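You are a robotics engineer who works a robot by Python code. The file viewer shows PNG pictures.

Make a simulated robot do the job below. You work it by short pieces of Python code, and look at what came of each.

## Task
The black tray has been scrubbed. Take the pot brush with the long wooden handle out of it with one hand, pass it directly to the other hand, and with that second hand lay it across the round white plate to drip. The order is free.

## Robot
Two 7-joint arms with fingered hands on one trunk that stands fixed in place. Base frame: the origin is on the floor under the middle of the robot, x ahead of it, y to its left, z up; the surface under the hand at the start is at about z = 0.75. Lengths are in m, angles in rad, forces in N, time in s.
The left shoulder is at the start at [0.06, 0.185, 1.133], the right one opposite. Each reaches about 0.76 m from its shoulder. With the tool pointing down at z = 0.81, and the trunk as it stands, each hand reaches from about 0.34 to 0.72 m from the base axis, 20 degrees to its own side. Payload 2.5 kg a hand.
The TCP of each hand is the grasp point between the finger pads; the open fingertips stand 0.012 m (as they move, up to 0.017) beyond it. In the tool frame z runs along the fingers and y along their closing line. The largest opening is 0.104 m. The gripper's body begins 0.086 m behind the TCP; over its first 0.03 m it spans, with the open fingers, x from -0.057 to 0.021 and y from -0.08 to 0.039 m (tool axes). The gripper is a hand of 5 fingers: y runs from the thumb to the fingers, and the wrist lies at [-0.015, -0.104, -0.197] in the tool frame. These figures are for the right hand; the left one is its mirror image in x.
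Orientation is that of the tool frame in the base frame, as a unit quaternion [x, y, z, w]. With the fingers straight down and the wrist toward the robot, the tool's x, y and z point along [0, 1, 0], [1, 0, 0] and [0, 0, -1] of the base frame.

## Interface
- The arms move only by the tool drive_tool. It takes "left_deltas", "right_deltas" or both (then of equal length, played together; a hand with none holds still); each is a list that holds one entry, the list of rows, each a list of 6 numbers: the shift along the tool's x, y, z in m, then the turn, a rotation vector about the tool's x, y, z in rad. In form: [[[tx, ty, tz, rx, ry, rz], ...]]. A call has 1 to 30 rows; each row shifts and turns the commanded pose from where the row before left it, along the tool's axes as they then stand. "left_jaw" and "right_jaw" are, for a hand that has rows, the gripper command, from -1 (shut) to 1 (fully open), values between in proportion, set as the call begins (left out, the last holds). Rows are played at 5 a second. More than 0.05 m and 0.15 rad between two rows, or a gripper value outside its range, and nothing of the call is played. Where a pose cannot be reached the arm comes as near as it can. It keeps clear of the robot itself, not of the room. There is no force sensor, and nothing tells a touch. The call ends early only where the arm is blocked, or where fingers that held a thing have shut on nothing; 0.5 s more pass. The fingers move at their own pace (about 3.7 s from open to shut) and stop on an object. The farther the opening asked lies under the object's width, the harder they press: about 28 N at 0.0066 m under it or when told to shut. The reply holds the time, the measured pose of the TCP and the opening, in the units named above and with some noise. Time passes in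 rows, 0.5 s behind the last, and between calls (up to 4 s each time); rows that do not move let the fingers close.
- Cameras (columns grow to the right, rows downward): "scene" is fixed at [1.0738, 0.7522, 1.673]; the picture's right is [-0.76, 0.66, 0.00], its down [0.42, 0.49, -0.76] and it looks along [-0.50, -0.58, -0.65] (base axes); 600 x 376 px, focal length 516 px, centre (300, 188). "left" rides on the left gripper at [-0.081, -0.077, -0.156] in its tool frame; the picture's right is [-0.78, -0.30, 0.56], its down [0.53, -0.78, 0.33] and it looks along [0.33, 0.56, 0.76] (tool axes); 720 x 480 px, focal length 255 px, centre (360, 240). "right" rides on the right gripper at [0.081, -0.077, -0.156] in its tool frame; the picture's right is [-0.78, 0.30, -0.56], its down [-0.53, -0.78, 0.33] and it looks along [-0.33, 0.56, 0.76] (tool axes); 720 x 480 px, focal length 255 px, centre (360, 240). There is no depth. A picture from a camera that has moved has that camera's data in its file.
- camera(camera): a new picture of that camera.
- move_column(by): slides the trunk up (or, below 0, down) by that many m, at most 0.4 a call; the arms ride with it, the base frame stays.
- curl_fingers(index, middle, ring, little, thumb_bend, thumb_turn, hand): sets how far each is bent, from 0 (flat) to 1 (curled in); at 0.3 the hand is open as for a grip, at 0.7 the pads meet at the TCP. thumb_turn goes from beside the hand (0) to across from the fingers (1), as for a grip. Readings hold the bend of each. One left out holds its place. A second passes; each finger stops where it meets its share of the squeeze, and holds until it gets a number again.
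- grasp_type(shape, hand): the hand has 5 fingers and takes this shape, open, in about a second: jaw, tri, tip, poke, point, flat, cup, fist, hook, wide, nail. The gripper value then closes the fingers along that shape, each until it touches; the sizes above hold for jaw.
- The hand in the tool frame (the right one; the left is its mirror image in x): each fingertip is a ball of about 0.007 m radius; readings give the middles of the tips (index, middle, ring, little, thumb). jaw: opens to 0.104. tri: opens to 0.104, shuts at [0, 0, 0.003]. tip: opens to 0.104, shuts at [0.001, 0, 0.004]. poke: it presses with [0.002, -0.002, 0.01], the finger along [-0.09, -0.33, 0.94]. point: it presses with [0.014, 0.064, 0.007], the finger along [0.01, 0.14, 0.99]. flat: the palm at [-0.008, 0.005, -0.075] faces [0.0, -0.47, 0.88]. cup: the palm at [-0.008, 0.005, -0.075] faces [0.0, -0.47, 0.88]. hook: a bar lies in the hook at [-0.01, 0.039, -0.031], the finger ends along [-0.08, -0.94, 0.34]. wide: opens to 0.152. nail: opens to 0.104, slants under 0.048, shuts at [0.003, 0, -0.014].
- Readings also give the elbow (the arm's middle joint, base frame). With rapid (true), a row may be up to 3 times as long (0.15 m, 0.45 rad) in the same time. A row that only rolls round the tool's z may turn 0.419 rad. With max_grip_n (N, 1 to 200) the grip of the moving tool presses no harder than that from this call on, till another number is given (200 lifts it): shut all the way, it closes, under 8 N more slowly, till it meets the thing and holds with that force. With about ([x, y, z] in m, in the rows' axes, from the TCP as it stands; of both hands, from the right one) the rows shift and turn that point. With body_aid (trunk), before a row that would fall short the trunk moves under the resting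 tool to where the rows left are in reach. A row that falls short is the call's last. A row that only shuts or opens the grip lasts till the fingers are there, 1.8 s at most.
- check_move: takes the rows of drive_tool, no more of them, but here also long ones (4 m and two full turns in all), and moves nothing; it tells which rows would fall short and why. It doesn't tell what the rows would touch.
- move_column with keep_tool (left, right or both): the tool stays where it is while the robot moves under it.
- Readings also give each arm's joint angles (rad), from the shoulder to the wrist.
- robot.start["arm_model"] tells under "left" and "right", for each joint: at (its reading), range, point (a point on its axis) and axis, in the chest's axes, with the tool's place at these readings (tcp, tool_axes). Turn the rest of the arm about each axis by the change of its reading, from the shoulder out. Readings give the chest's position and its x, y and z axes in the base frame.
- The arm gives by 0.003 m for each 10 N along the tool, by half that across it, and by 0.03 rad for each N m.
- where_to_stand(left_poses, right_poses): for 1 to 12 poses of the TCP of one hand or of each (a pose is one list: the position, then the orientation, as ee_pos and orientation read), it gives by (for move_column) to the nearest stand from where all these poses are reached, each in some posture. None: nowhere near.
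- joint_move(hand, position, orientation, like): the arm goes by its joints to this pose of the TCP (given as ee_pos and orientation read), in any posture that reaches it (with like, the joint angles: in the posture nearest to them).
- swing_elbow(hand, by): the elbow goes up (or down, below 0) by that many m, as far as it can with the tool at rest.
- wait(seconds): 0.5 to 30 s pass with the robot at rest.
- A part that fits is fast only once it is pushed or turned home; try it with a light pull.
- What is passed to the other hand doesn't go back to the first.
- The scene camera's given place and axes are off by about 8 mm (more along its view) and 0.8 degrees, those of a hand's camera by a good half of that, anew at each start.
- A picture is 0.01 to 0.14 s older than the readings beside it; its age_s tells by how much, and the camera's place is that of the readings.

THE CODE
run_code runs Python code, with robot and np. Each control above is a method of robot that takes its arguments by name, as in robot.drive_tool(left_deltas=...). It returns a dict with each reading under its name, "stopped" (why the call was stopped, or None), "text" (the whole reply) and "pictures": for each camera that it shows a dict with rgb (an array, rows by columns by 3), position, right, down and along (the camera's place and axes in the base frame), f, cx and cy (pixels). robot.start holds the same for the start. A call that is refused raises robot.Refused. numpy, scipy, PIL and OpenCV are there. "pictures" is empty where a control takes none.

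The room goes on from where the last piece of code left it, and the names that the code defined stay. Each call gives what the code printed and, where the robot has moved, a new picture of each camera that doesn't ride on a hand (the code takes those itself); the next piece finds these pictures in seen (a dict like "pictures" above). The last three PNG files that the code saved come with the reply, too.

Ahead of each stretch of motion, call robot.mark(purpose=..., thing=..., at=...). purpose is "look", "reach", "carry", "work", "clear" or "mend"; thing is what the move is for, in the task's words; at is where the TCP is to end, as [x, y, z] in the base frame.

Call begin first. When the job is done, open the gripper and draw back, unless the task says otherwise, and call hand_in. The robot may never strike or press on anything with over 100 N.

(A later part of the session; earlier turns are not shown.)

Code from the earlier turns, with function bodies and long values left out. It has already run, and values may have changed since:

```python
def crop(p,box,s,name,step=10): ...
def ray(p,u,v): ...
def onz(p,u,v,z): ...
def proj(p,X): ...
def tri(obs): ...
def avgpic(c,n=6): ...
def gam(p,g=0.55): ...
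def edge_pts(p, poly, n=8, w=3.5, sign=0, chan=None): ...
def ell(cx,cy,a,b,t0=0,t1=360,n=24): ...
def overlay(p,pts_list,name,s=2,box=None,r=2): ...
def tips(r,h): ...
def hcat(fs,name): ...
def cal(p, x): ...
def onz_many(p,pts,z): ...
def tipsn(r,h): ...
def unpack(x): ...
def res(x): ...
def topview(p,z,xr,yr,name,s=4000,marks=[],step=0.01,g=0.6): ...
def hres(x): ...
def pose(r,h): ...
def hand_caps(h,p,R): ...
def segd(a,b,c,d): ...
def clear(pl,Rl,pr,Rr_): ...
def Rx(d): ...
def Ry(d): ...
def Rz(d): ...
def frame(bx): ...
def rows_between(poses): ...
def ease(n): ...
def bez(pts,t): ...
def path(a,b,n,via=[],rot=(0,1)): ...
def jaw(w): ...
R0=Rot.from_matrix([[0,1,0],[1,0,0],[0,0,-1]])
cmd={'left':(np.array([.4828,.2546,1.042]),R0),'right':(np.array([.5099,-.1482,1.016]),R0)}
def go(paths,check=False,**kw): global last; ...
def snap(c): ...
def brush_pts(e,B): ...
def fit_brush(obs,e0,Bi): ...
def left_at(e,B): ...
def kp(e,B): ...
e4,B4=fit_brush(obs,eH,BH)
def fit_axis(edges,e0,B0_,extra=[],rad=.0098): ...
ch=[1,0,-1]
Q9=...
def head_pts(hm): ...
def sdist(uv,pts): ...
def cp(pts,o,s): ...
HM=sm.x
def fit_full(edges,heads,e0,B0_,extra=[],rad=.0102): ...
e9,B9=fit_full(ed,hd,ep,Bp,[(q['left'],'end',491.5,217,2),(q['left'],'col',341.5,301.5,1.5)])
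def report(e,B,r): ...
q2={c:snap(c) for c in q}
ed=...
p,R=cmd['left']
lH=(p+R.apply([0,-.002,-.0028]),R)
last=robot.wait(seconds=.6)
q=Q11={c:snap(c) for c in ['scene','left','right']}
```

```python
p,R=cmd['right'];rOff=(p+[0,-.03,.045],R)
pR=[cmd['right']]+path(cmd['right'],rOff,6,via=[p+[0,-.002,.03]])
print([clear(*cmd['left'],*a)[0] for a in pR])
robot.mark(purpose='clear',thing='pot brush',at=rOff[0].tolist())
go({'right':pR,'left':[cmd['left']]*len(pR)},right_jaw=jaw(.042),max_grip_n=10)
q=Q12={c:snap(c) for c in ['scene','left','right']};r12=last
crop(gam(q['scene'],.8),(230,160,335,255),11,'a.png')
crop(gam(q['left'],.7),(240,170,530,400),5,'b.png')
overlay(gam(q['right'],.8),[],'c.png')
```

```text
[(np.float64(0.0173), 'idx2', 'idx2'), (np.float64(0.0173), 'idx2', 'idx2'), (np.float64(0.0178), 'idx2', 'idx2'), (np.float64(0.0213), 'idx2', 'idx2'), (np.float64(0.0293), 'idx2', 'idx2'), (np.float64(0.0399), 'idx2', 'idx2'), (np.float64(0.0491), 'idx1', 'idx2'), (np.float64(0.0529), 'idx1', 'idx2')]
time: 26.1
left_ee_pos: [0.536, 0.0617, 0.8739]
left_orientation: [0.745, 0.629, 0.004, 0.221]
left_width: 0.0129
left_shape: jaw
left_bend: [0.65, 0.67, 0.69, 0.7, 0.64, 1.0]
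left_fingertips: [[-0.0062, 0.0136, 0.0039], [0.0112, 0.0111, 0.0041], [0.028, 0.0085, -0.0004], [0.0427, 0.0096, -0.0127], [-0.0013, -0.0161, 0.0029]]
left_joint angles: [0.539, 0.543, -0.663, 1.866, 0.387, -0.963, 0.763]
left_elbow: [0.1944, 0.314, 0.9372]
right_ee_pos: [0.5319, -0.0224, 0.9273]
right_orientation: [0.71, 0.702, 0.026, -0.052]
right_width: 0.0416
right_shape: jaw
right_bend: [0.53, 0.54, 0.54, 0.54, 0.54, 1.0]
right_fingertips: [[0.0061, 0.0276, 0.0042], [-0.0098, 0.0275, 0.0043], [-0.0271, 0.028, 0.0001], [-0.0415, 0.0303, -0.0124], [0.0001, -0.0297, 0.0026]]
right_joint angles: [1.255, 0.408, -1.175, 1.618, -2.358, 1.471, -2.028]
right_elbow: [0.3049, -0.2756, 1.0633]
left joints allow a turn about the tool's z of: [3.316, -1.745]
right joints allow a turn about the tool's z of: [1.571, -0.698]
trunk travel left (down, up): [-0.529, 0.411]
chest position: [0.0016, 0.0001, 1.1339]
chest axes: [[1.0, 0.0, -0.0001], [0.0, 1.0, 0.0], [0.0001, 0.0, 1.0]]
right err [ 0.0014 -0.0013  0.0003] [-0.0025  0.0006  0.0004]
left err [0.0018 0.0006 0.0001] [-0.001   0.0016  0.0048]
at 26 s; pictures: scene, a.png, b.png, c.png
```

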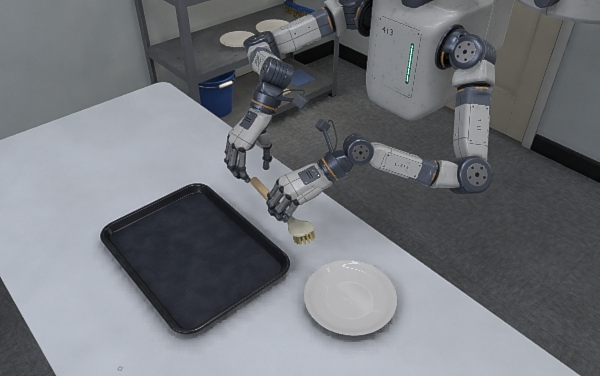

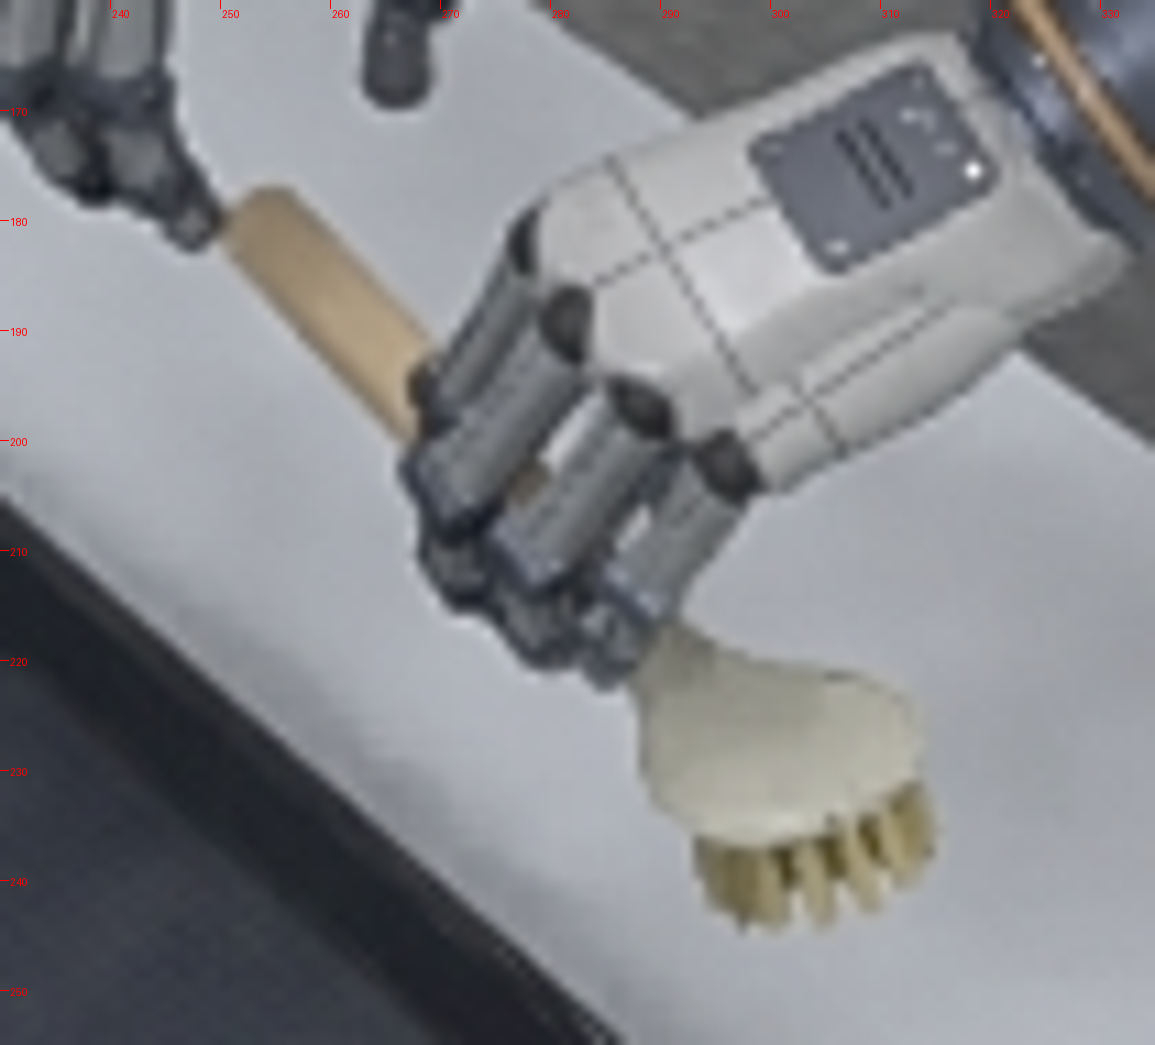

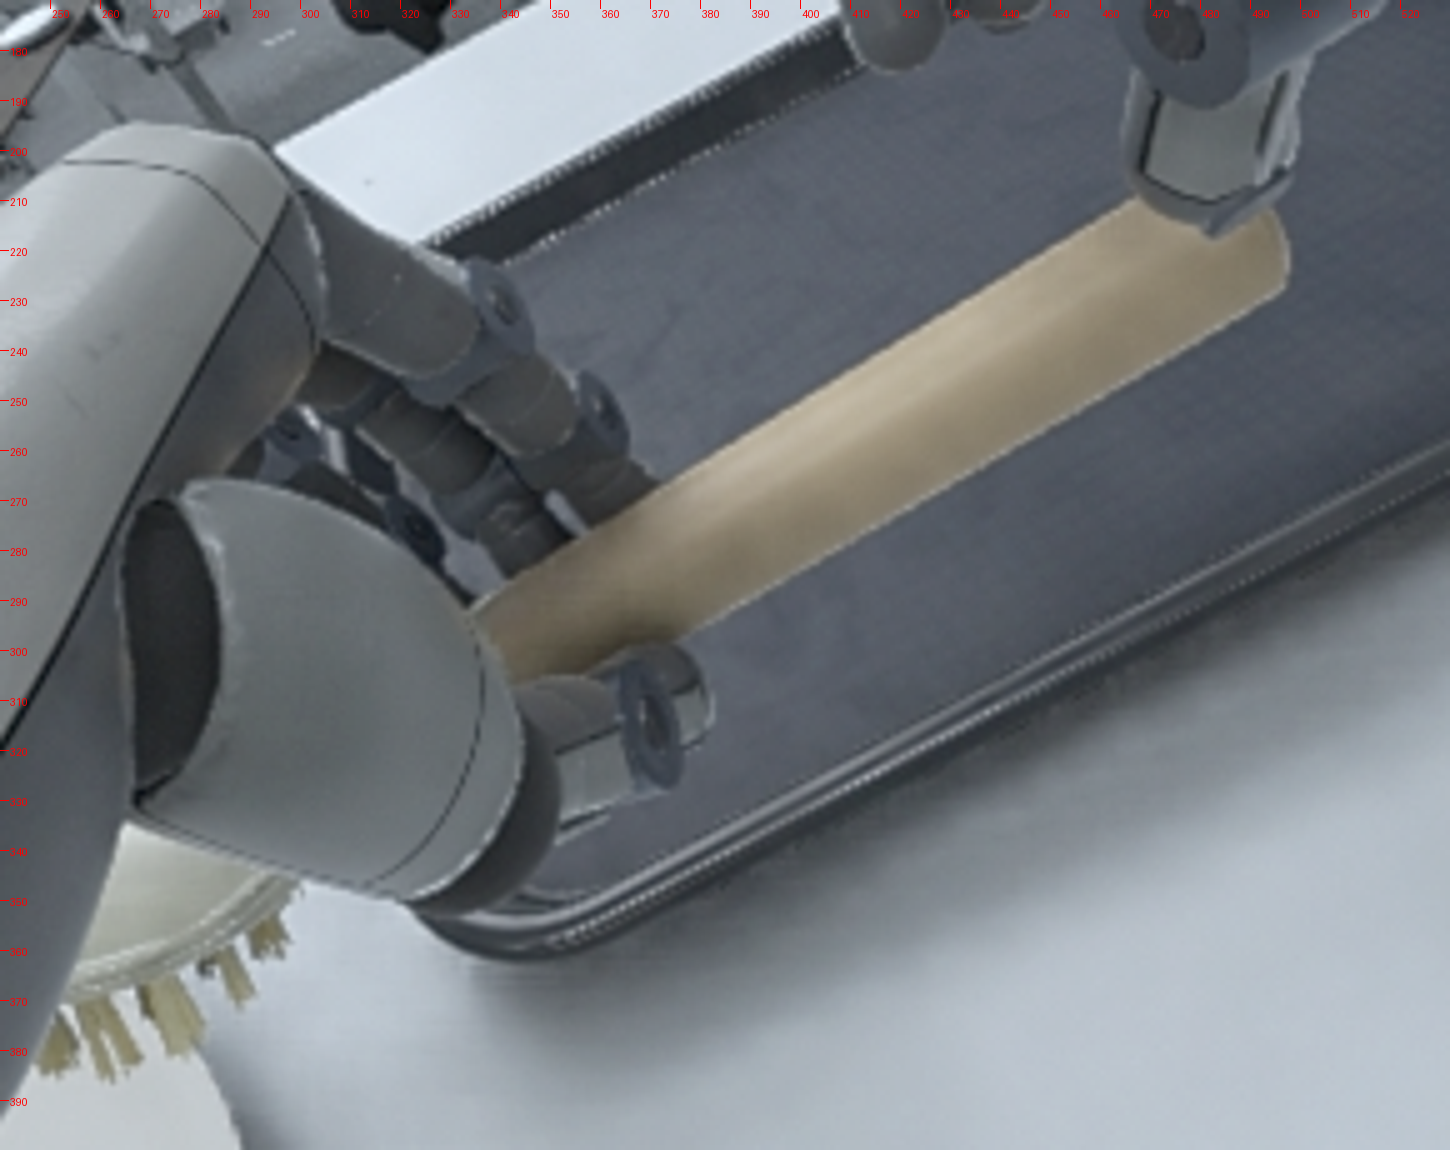

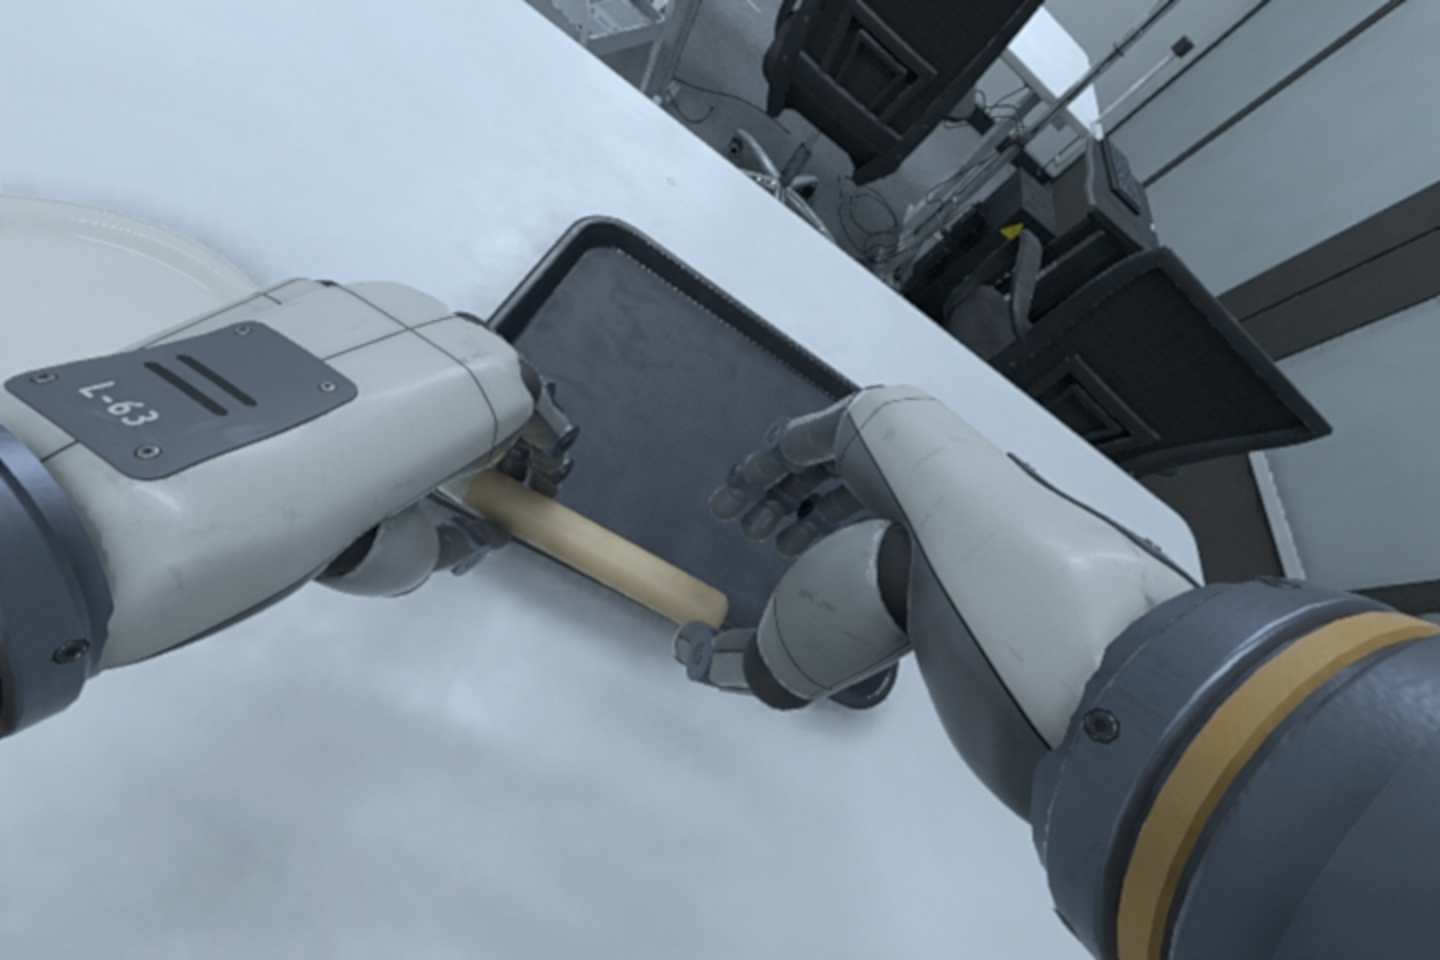

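```python
ed=[(q['left'],edge_pts(q['left'],x,chan=ch,n=12)) for x in [[(345,283),(465,211)],[(380,296),(494,229.5)]]]+[(q['right'],edge_pts(q['right'],x,chan=ch)) for x in [[(282,252.5),(358,294)],[(262,272),(335,310)]]]+[(q['scene'],edge_pts(q['scene'],x,chan=ch,w=2)) for x in [[(251,184.5),(266,199.5)],[(258,179.5),(269,191)]]]
hd=[(q['scene'],cp([(639,755),(650,800),(690,836),(750,846),(815,835),(875,812),(912,780),(923,740),(903,700),(860,678),(810,671)],(230,160),11),1),(q['left'],cp([(72,1002),(130,985),(200,955),(260,915)],(240,170),5),2.5)]
eA,BA=fit_full(ed,hd,e9,B9,[(q['left'],'end',489.5,215,2),(q['scene'],'end',253.3,179.7,.7),(q['right'],'col',235.5,245,1.5),(q['right'],'end',359,307,2)])
print(kp(eA,BA),(B4.inv()*BA).as_euler('XYZ',degrees=True));report(eA,BA,r12)
p,R=pose(r12,'left');inL=(BA.inv().apply(p-eA),BA.inv()*R)
pc=np.array([.525,.2867]);yaw=np.radians(6);u=np.array([np.sin(yaw),np.cos(yaw),-.02])
BP=frame(u);eP=np.r_[pc-u[:2]*.130,.7808]
lP=(eP+BP.apply(inL[0]),BP*inL[1]);lA=(lP[0]+[0,0,.02],lP[1])
print(lP[0],lP[0]+lP[1].apply(np.array(r12['left_fingertips'])))
n=14
pL=path(cmd['left'],lA,n,via=[np.r_[lA[0][:2],.88]],rot=(0,.9))
rEnd=(np.array([.50,-.09,1.0]),R0)
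pR=path(cmd['right'],rEnd,10)+[rEnd]*4
print(min(clear(*a,*b)[0] for a,b in zip(pL,pR)))
ck=go({'left':pL+[lP],'right':pR+[rEnd]},check=True)
if ck['text'].startswith('every row') and np.linalg.norm(eA-e9)<.008:
    robot.mark(purpose='carry',thing='pot brush',at=lP[0].tolist())
    go({'left':pL,'right':pR},right_jaw=1)
    q=Q13={c:snap(c) for c in ['scene','left','right']};r13=last
    p,R=pose(last,'left');Bx=R*inL[1].inv();ex=p-Bx.apply(inL[0])
    th=np.linspace(0,2*np.pi,40);rim=np.stack([pc[0]+.0997*np.cos(th),pc[1]+.0997*np.sin(th),0*th+.769],1)
    for c,nm,s,box in [('scene','a',6,(260,180,460,350)),('left','b',2,None),('right','c',4,(0,60,320,300))]:
        overlay(q[c],[proj(q[c],kp(ex,Bx)),proj(q[c],rim),proj(q[c],ex+Bx.apply(head_pts(HM)[::5]))],nm+'.png',s,box)
```

```text
res [ 0.2 -0.3 -0.3 -0.2 -0.2 -0.1 -0.1 -0.  -0.   0.   0.   0.1  0.1  0.1
  0.2  0.3  0.2  0.2  0.2  0.2  0.2  0.2  0.2  0.2  0.1  0.2  0.3  0.3
  0.3  0.4  0.3  0.3  0.3 -0.3 -0.4 -0.2 -0.2 -0.1 -0.1 -0.1 -0.2 -0.3
 -0.4 -0.4 -0.4 -0.4 -0.5 -0.5 -0.3 -0.4 -0.3 -0.2 -0.2 -0.3 -0.2 -0.2
 -0.1 -0.4 -0.6 -0.5 -0.2 -0.3  0.   0.1 -0.1 -0.6 -1.  -0.8  0.  -0.4
 -0.6 -0.6 -0.1 -0.5  0.3  0.5  1.3 -1.7 -1.5  0.3]
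[[ 0.5261 -0.0406  0.886 ]
 [ 0.535   0.0756  0.8713]
 [ 0.5555  0.1752  0.8844]
 [ 0.5373  0.1774  0.8858]] [ 5.7007 -7.7957  0.1435]
right [[ 0.0221  0.0314 -0.0399]
 [ 0.0067  0.0323 -0.0361]
 [-0.011   0.034  -0.0361]
 [-0.0277  0.0378 -0.0449]
 [ 0.0119 -0.0253 -0.0417]]
left (rolled) [[ 0.0956  0.0153  0.0023]
 [ 0.1128  0.0142  0.0058]
 [ 0.1303  0.013   0.0045]
 [ 0.1469  0.0153 -0.0049]
 [ 0.1029 -0.0139  0.0027]] [-18.2803 -10.7577   4.67  ] roll of brush 4.968392417080827
axis in tool [-0.0001 -0.0022  0.0002] 0.10345957189879927
[0.5242 0.2601 0.7798] [[0.5363 0.251  0.7828]
 [0.5384 0.268  0.7788]
 [0.5386 0.2855 0.7792]
 [0.5388 0.3024 0.7883]
 [0.5105 0.2608 0.7708]]
(np.float64(0.0529), 'idx1', 'idx2')
every row is in reach
left fingertips at the last pose, as now bent (base frame): [[0.537, 0.251, 0.784], [0.539, 0.268, 0.78], [0.539, 0.285, 0.78], [0.539, 0.302, 0.789], [0.511, 0.261, 0.772]]
right fingertips at the last pose, as now bent (base frame): [[0.528, -0.084, 0.995], [0.528, -0.1, 0.996], [0.528, -0.117, 1.0], [0.531, -0.132, 1.012], [0.471, -0.09, 0.997]]
time: 29.2
left_ee_pos: [0.5246, 0.2607, 0.8005]
left_orientation: [0.76, 0.61, 0.067, 0.213]
left_width: 0.013
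left_shape: jaw
left_bend: [0.65, 0.68, 0.7, 0.7, 0.64, 1.0]
left_fingertips: [[-0.0053, 0.0126, 0.0038], [0.0111, 0.0113, 0.0026], [0.0266, 0.0068, 0.0001], [0.0427, 0.0096, -0.0127], [0.0002, -0.016, 0.0027]]
left_joint angles: [0.335, 1.051, -0.67, 1.618, 0.96, -0.264, 0.288]
left_elbow: [0.1241, 0.4159, 1.0011]
right_ee_pos: [0.4999, -0.0905, 0.9989]
right_orientation: [0.709, 0.705, 0.0, -0.001]
right_width: 0.0983
right_shape: jaw
right_bend: [0.3, 0.3, 0.3, 0.3, 0.34, 0.97]
right_fingertips: [[0.006, 0.0585, 0.0022], [-0.0116, 0.0593, 0.0042], [-0.0278, 0.0595, 0.0004], [-0.0432, 0.0574, -0.0186], [0.0011, -0.0603, 0.0014]]
right_joint angles: [1.365, 0.593, -1.08, 1.85, -2.239, 1.689, -2.098]
right_elbow: [0.292, -0.3233, 1.0953]
left joints allow a turn about the tool's z of: [0.0, -3.665]
right joints allow a turn about the tool's z of: [2.094, -0.698]
trunk travel left (down, up): [-0.529, 0.411]
chest position: [0.0015, 0.0001, 1.134]
chest axes: [[1.0, 0.0, 0.0], [0.0, 1.0, 0.0], [0.0, 0.0, 1.0]]
left err [0.0004 0.0006 0.0007] [ 0.0031  0.0015 -0.0027]
right err [-0.0001 -0.0005 -0.0011] [0.0014 0.0014 0.0057]
at 29 s; pictures: scene, a.png, b.png, c.png
```

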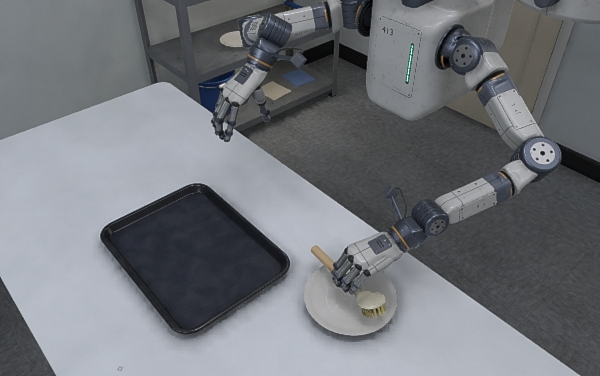

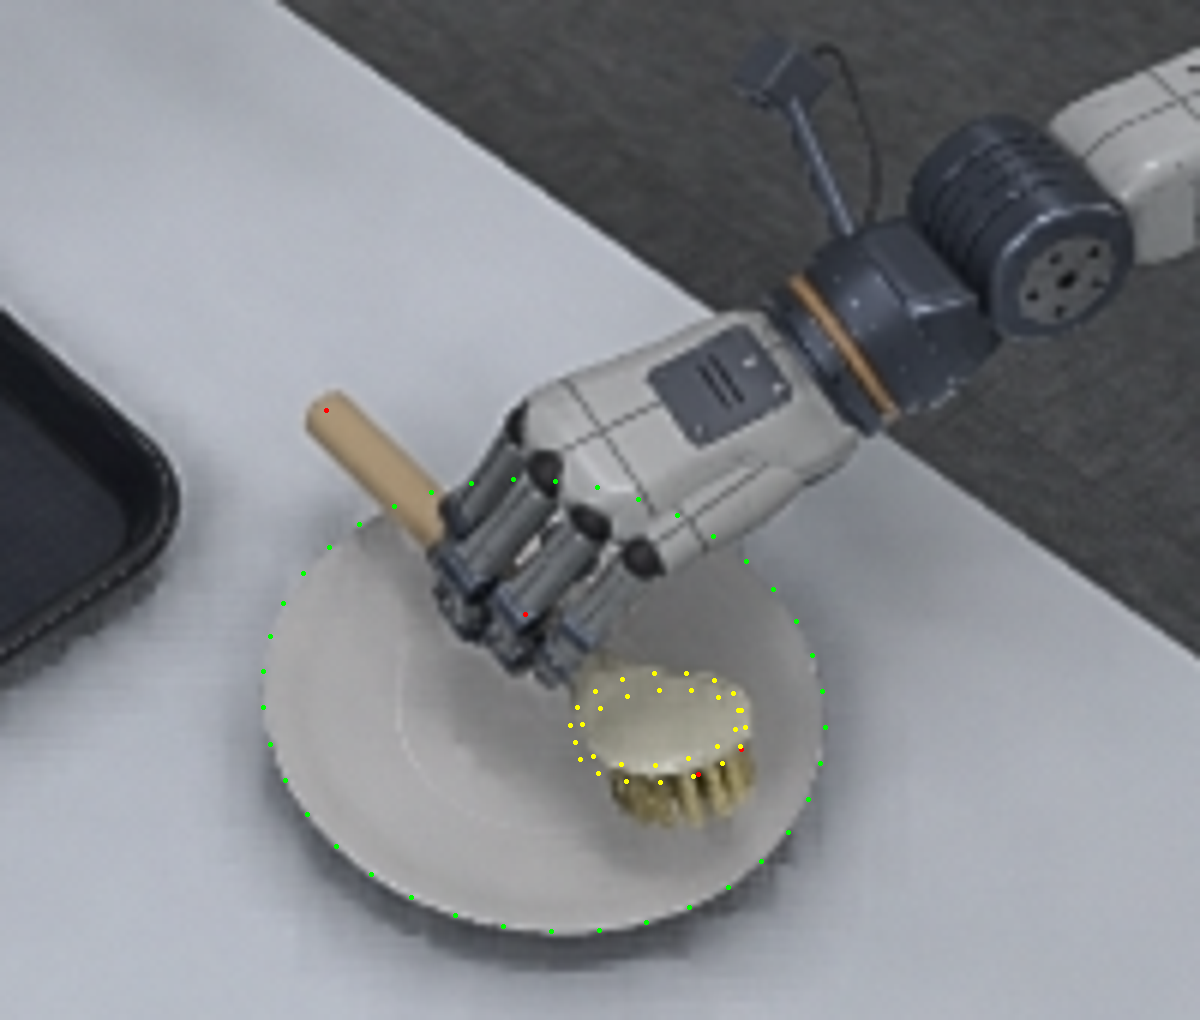

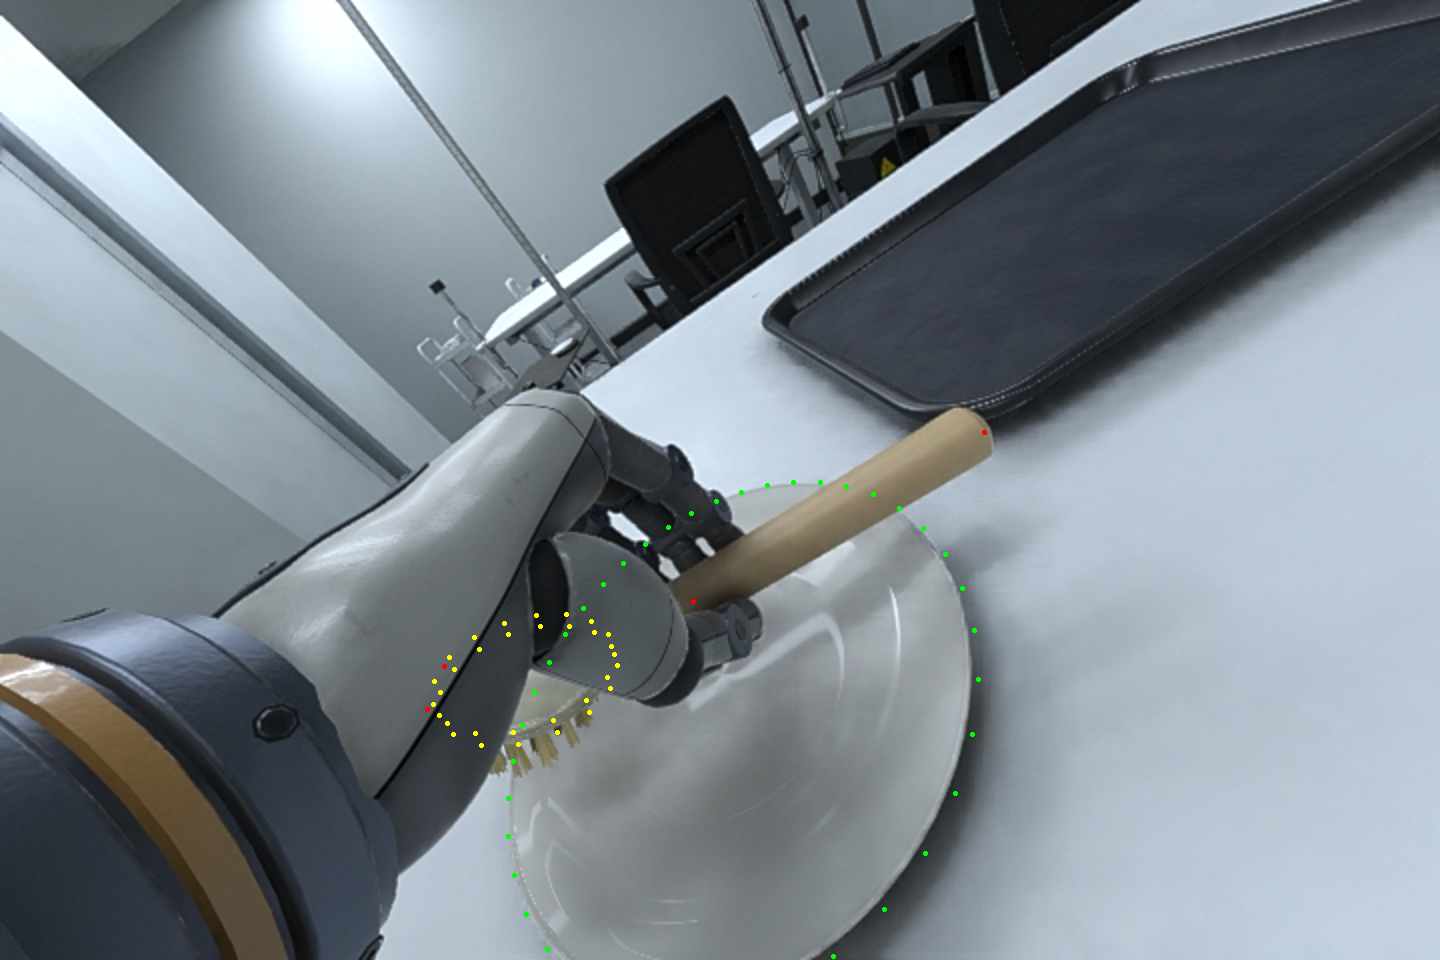

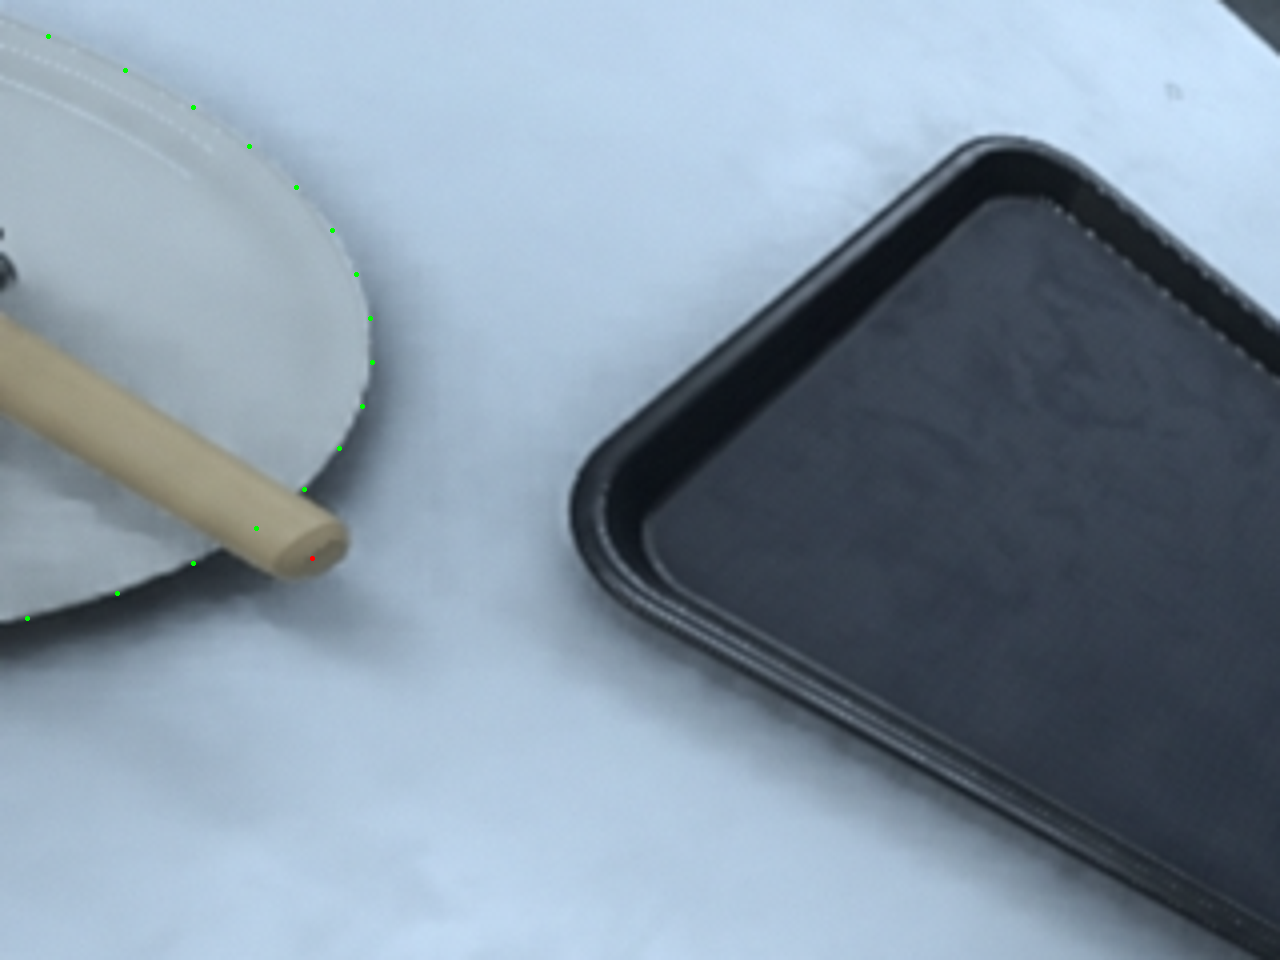

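```python
lP2=(lP[0]+[0,0,-.0028],lP[1])
robot.mark(purpose='carry',thing='pot brush',at=lP2[0].tolist())
go({'left':path(cmd['left'],lP2,6)})
q=Q14={c:snap(c) for c in ['scene','left','right']};r14=last
p,R=pose(last,'left');Bx=R*inL[1].inv();ex=p-Bx.apply(inL[0]);print(kp(ex,Bx))
overlay(q['scene'],[proj(q['scene'],kp(ex,Bx)),proj(q['scene'],rim),proj(q['scene'],ex+Bx.apply(head_pts(HM)[::5]))],'a.png',6,(260,180,460,350))
hcat([overlay(x['left'],[proj(Q13['left'],rim)[:0].reshape(0,2)] if 0 else [],None,3,(230,180,510,420)) for x in (Q13,Q14)],'b.png')
overlay(q['right'],[proj(q['right'],kp(ex,Bx)),proj(q['right'],rim)],'c.png',4,(0,60,320,300))
for x in (Q12,Q13,Q14):
    print([edge_pts(x['left'],l,chan=ch,w=6).mean(0) for l in [[(380,262),(400,250)],[(445,223),(465,211)],[(390,290),(410,279)],[(470,243),(490,232)]]])
```

```text
time: 30.7
left_ee_pos: [0.5252, 0.2607, 0.7769]
left_orientation: [0.76, 0.61, 0.067, 0.213]
left_width: 0.013
left_shape: jaw
left_bend: [0.65, 0.68, 0.7, 0.7, 0.64, 1.0]
left_fingertips: [[-0.0053, 0.0126, 0.0038], [0.0111, 0.0113, 0.0026], [0.0266, 0.0068, 0.0001], [0.0427, 0.0096, -0.0127], [0.0002, -0.016, 0.0027]]
left_joint angles: [0.353, 1.021, -0.731, 1.546, 0.991, -0.201, 0.236]
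left_elbow: [0.1273, 0.4081, 0.9935]
right_ee_pos: [0.4999, -0.0905, 0.999]
right_orientation: [0.709, 0.705, 0.0, -0.001]
right_width: 0.0983
right_shape: jaw
right_bend: [0.3, 0.3, 0.3, 0.3, 0.34, 0.97]
right_fingertips: [[0.006, 0.0585, 0.0022], [-0.0116, 0.0593, 0.0042], [-0.0278, 0.0595, 0.0004], [-0.0432, 0.0574, -0.0186], [0.0011, -0.0603, 0.0014]]
right_joint angles: [1.365, 0.593, -1.08, 1.85, -2.239, 1.689, -2.098]
right_elbow: [0.292, -0.3233, 1.0953]
left joints allow a turn about the tool's z of: [0.0, -3.665]
trunk travel left (down, up): [-0.529, 0.411]
chest position: [0.0015, 0.0001, 1.134]
chest axes: [[1.0, 0.0, -0.0001], [0.0, 1.0, 0.0], [0.0001, 0.0, 1.0]]
left err [ 0.001   0.0006 -0.0001] [ 0.0031  0.0015 -0.0027]
[[0.5127 0.158  0.7779]
 [0.5247 0.2748 0.7756]
 [0.5453 0.3722 0.8002]
 [0.5271 0.3747 0.8002]]
[array([390.1351, 256.2251]), array([454.8135, 216.6892]), array([399.8494, 284.2262]), array([480.1446, 237.7629])]
[array([390.3859, 256.6431]), array([454.9936, 216.9893]), array([399.6627, 283.8866]), array([479.9398, 237.3905])]
[array([390.4695, 256.7825]), array([455.3473, 217.5788]), array([399.7831, 284.1057]), array([480.1205, 237.7191])]
at 31 s; pictures: scene, a.png, b.png, c.png
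```

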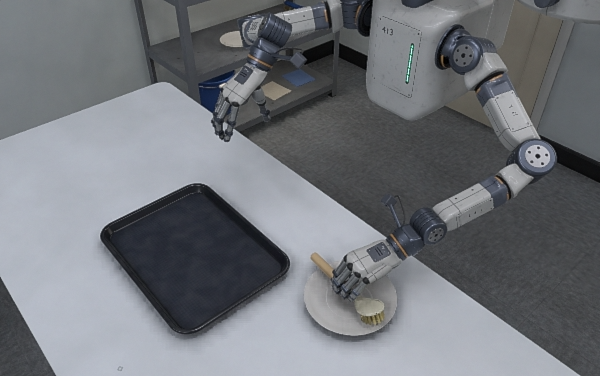

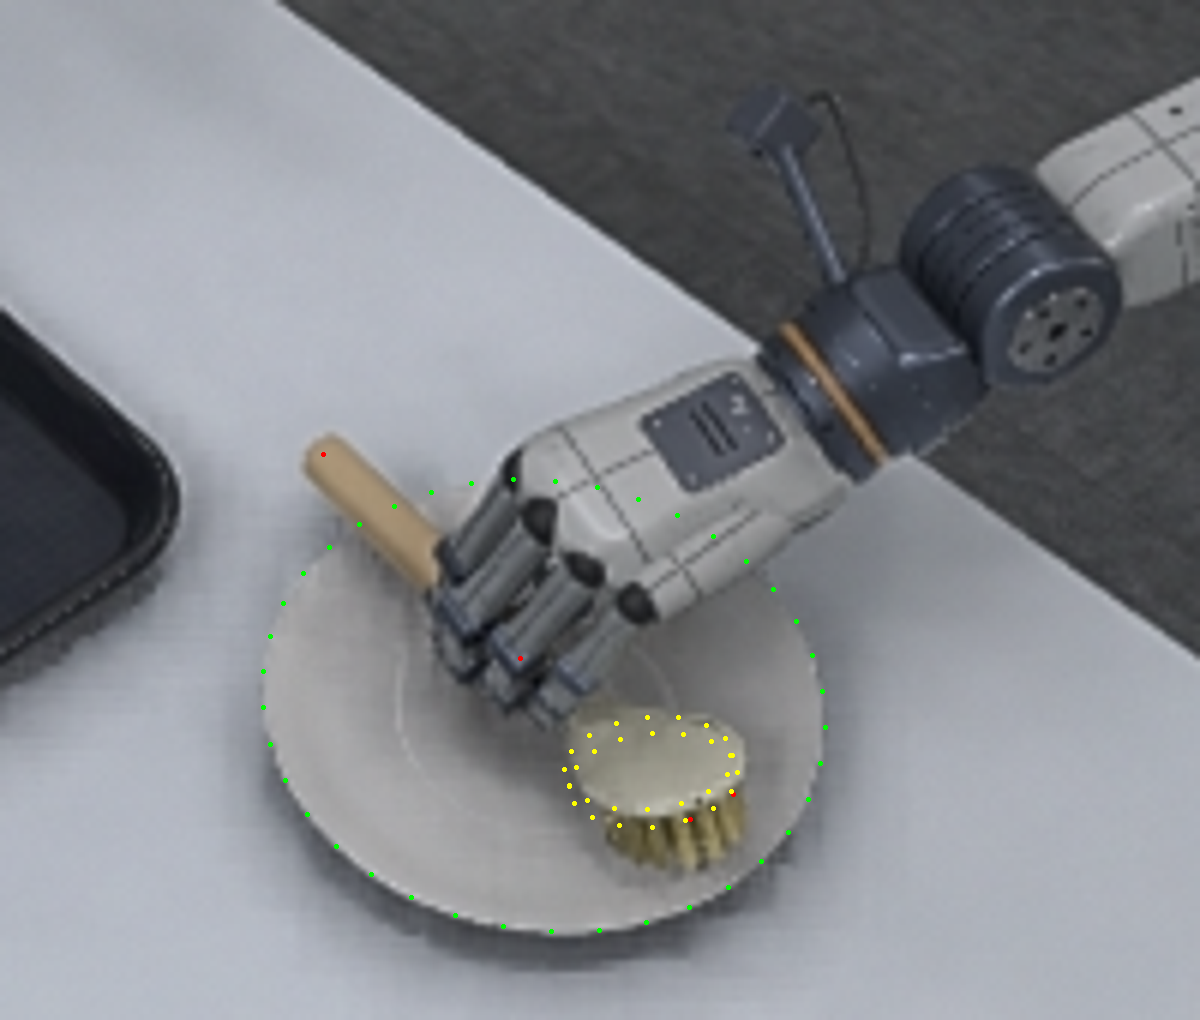

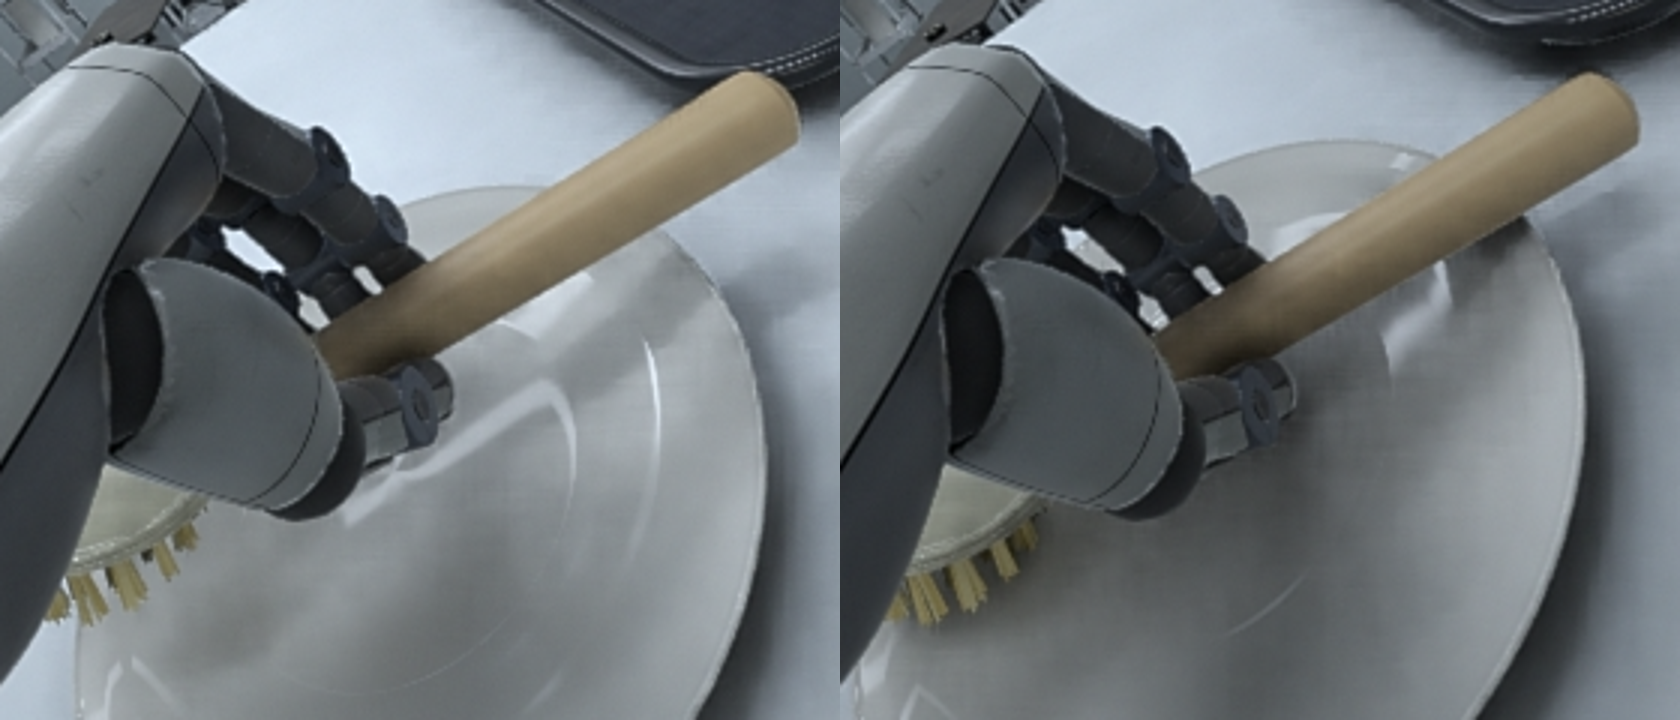

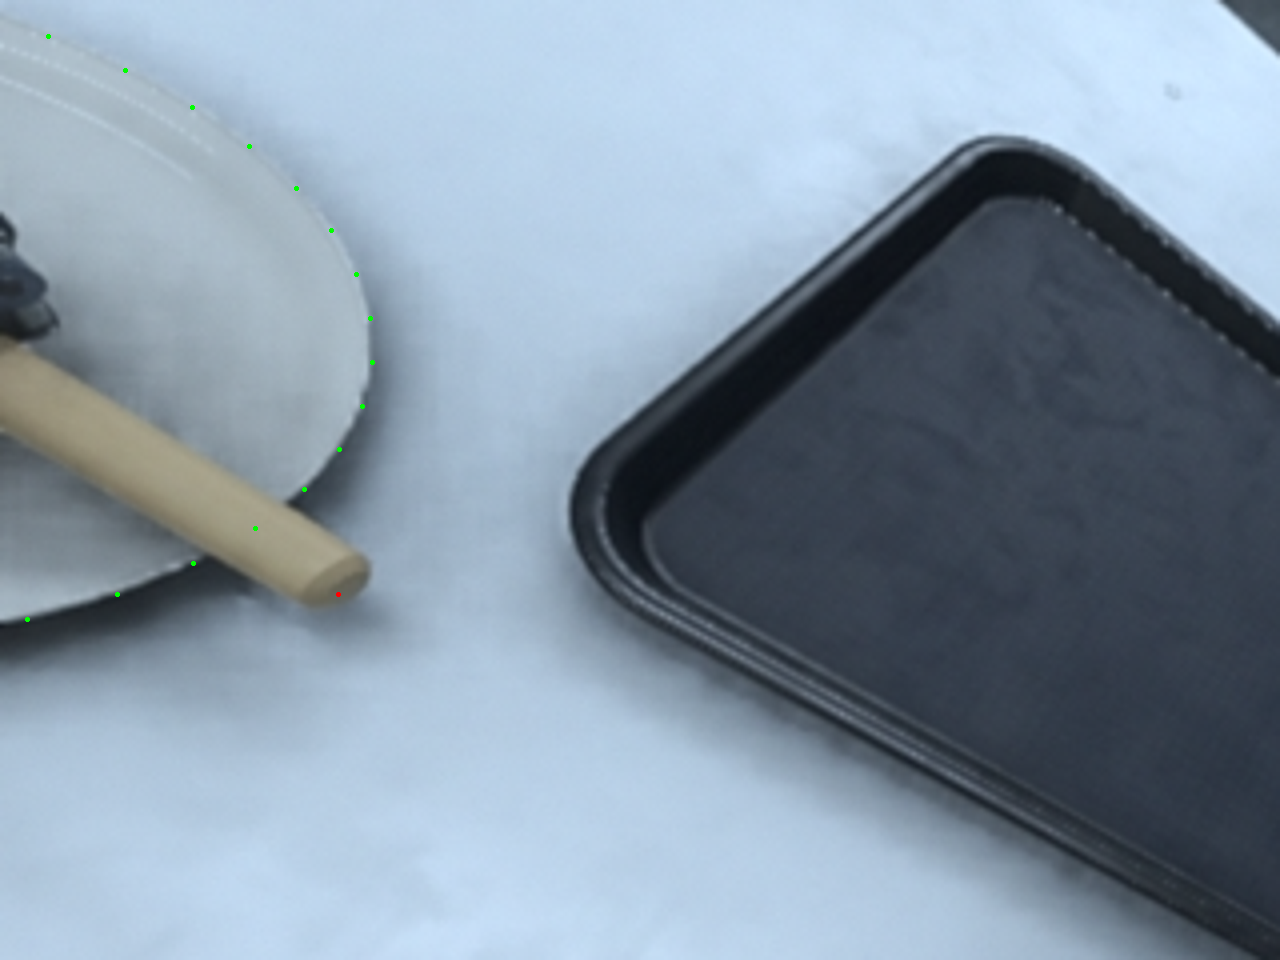

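```python
p,R=cmd['left'];d=R.apply([0,0,-1.]);d[1]*=.3;d/=np.linalg.norm(d)
lOff=(p+d*.05,R)
pL=[cmd['left']]+path(cmd['left'],lOff,6)
ck=go({'left':pL},check=True)
robot.mark(purpose='clear',thing='pot brush',at=lOff[0].tolist())
go({'left':pL},left_jaw=jaw(.038))
q=Q15={c:snap(c) for c in ['scene','left','right']};r15=last
overlay(q['scene'],[proj(q['scene'],kp(ex,Bx)),proj(q['scene'],rim)],'a.png',6,(260,180,460,350))
overlay(q['left'],[],'b.png')
```

```text
every row is in reach
left fingertips at the last pose, as now bent (base frame): [[0.518, 0.255, 0.827], [0.52, 0.272, 0.824], [0.519, 0.289, 0.823], [0.521, 0.305, 0.832], [0.493, 0.266, 0.815]]
time: 33.3
left_ee_pos: [0.5072, 0.263, 0.826]
left_orientation: [0.76, 0.61, 0.067, 0.213]
left_width: 0.0382
left_shape: jaw
left_bend: [0.55, 0.55, 0.56, 0.55, 0.55, 1.0]
left_fingertips: [[-0.0055, 0.0261, 0.0038], [0.0108, 0.0262, 0.0037], [0.0282, 0.0266, -0.0003], [0.0415, 0.0291, -0.0116], [0.0, -0.0266, 0.0034]]
left_joint angles: [0.229, 1.134, -0.557, 1.752, 0.902, -0.304, 0.389]
left_elbow: [0.1065, 0.4278, 1.013]
right_ee_pos: [0.4998, -0.0906, 0.999]
right_orientation: [0.709, 0.705, 0.0, -0.001]
right_width: 0.0983
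right_shape: jaw
right_bend: [0.3, 0.3, 0.3, 0.3, 0.34, 0.97]
right_fingertips: [[0.006, 0.0585, 0.0022], [-0.0116, 0.0593, 0.0042], [-0.0278, 0.0595, 0.0004], [-0.0432, 0.0574, -0.0186], [0.0011, -0.0603, 0.0014]]
right_joint angles: [1.365, 0.593, -1.08, 1.85, -2.239, 1.689, -2.098]
right_elbow: [0.292, -0.3233, 1.0953]
left joints allow a turn about the tool's z of: [0.0, -4.014]
trunk travel left (down, up): [-0.529, 0.411]
chest position: [0.0015, 0.0001, 1.134]
chest axes: [[1.0, 0.0, 0.0], [0.0, 1.0, 0.0], [0.0, 0.0, 1.0]]
left err [ 0.0017 -0.0009  0.0028] [ 0.0031  0.0015 -0.0027]
at 33 s; pictures: scene, a.png, b.png
```

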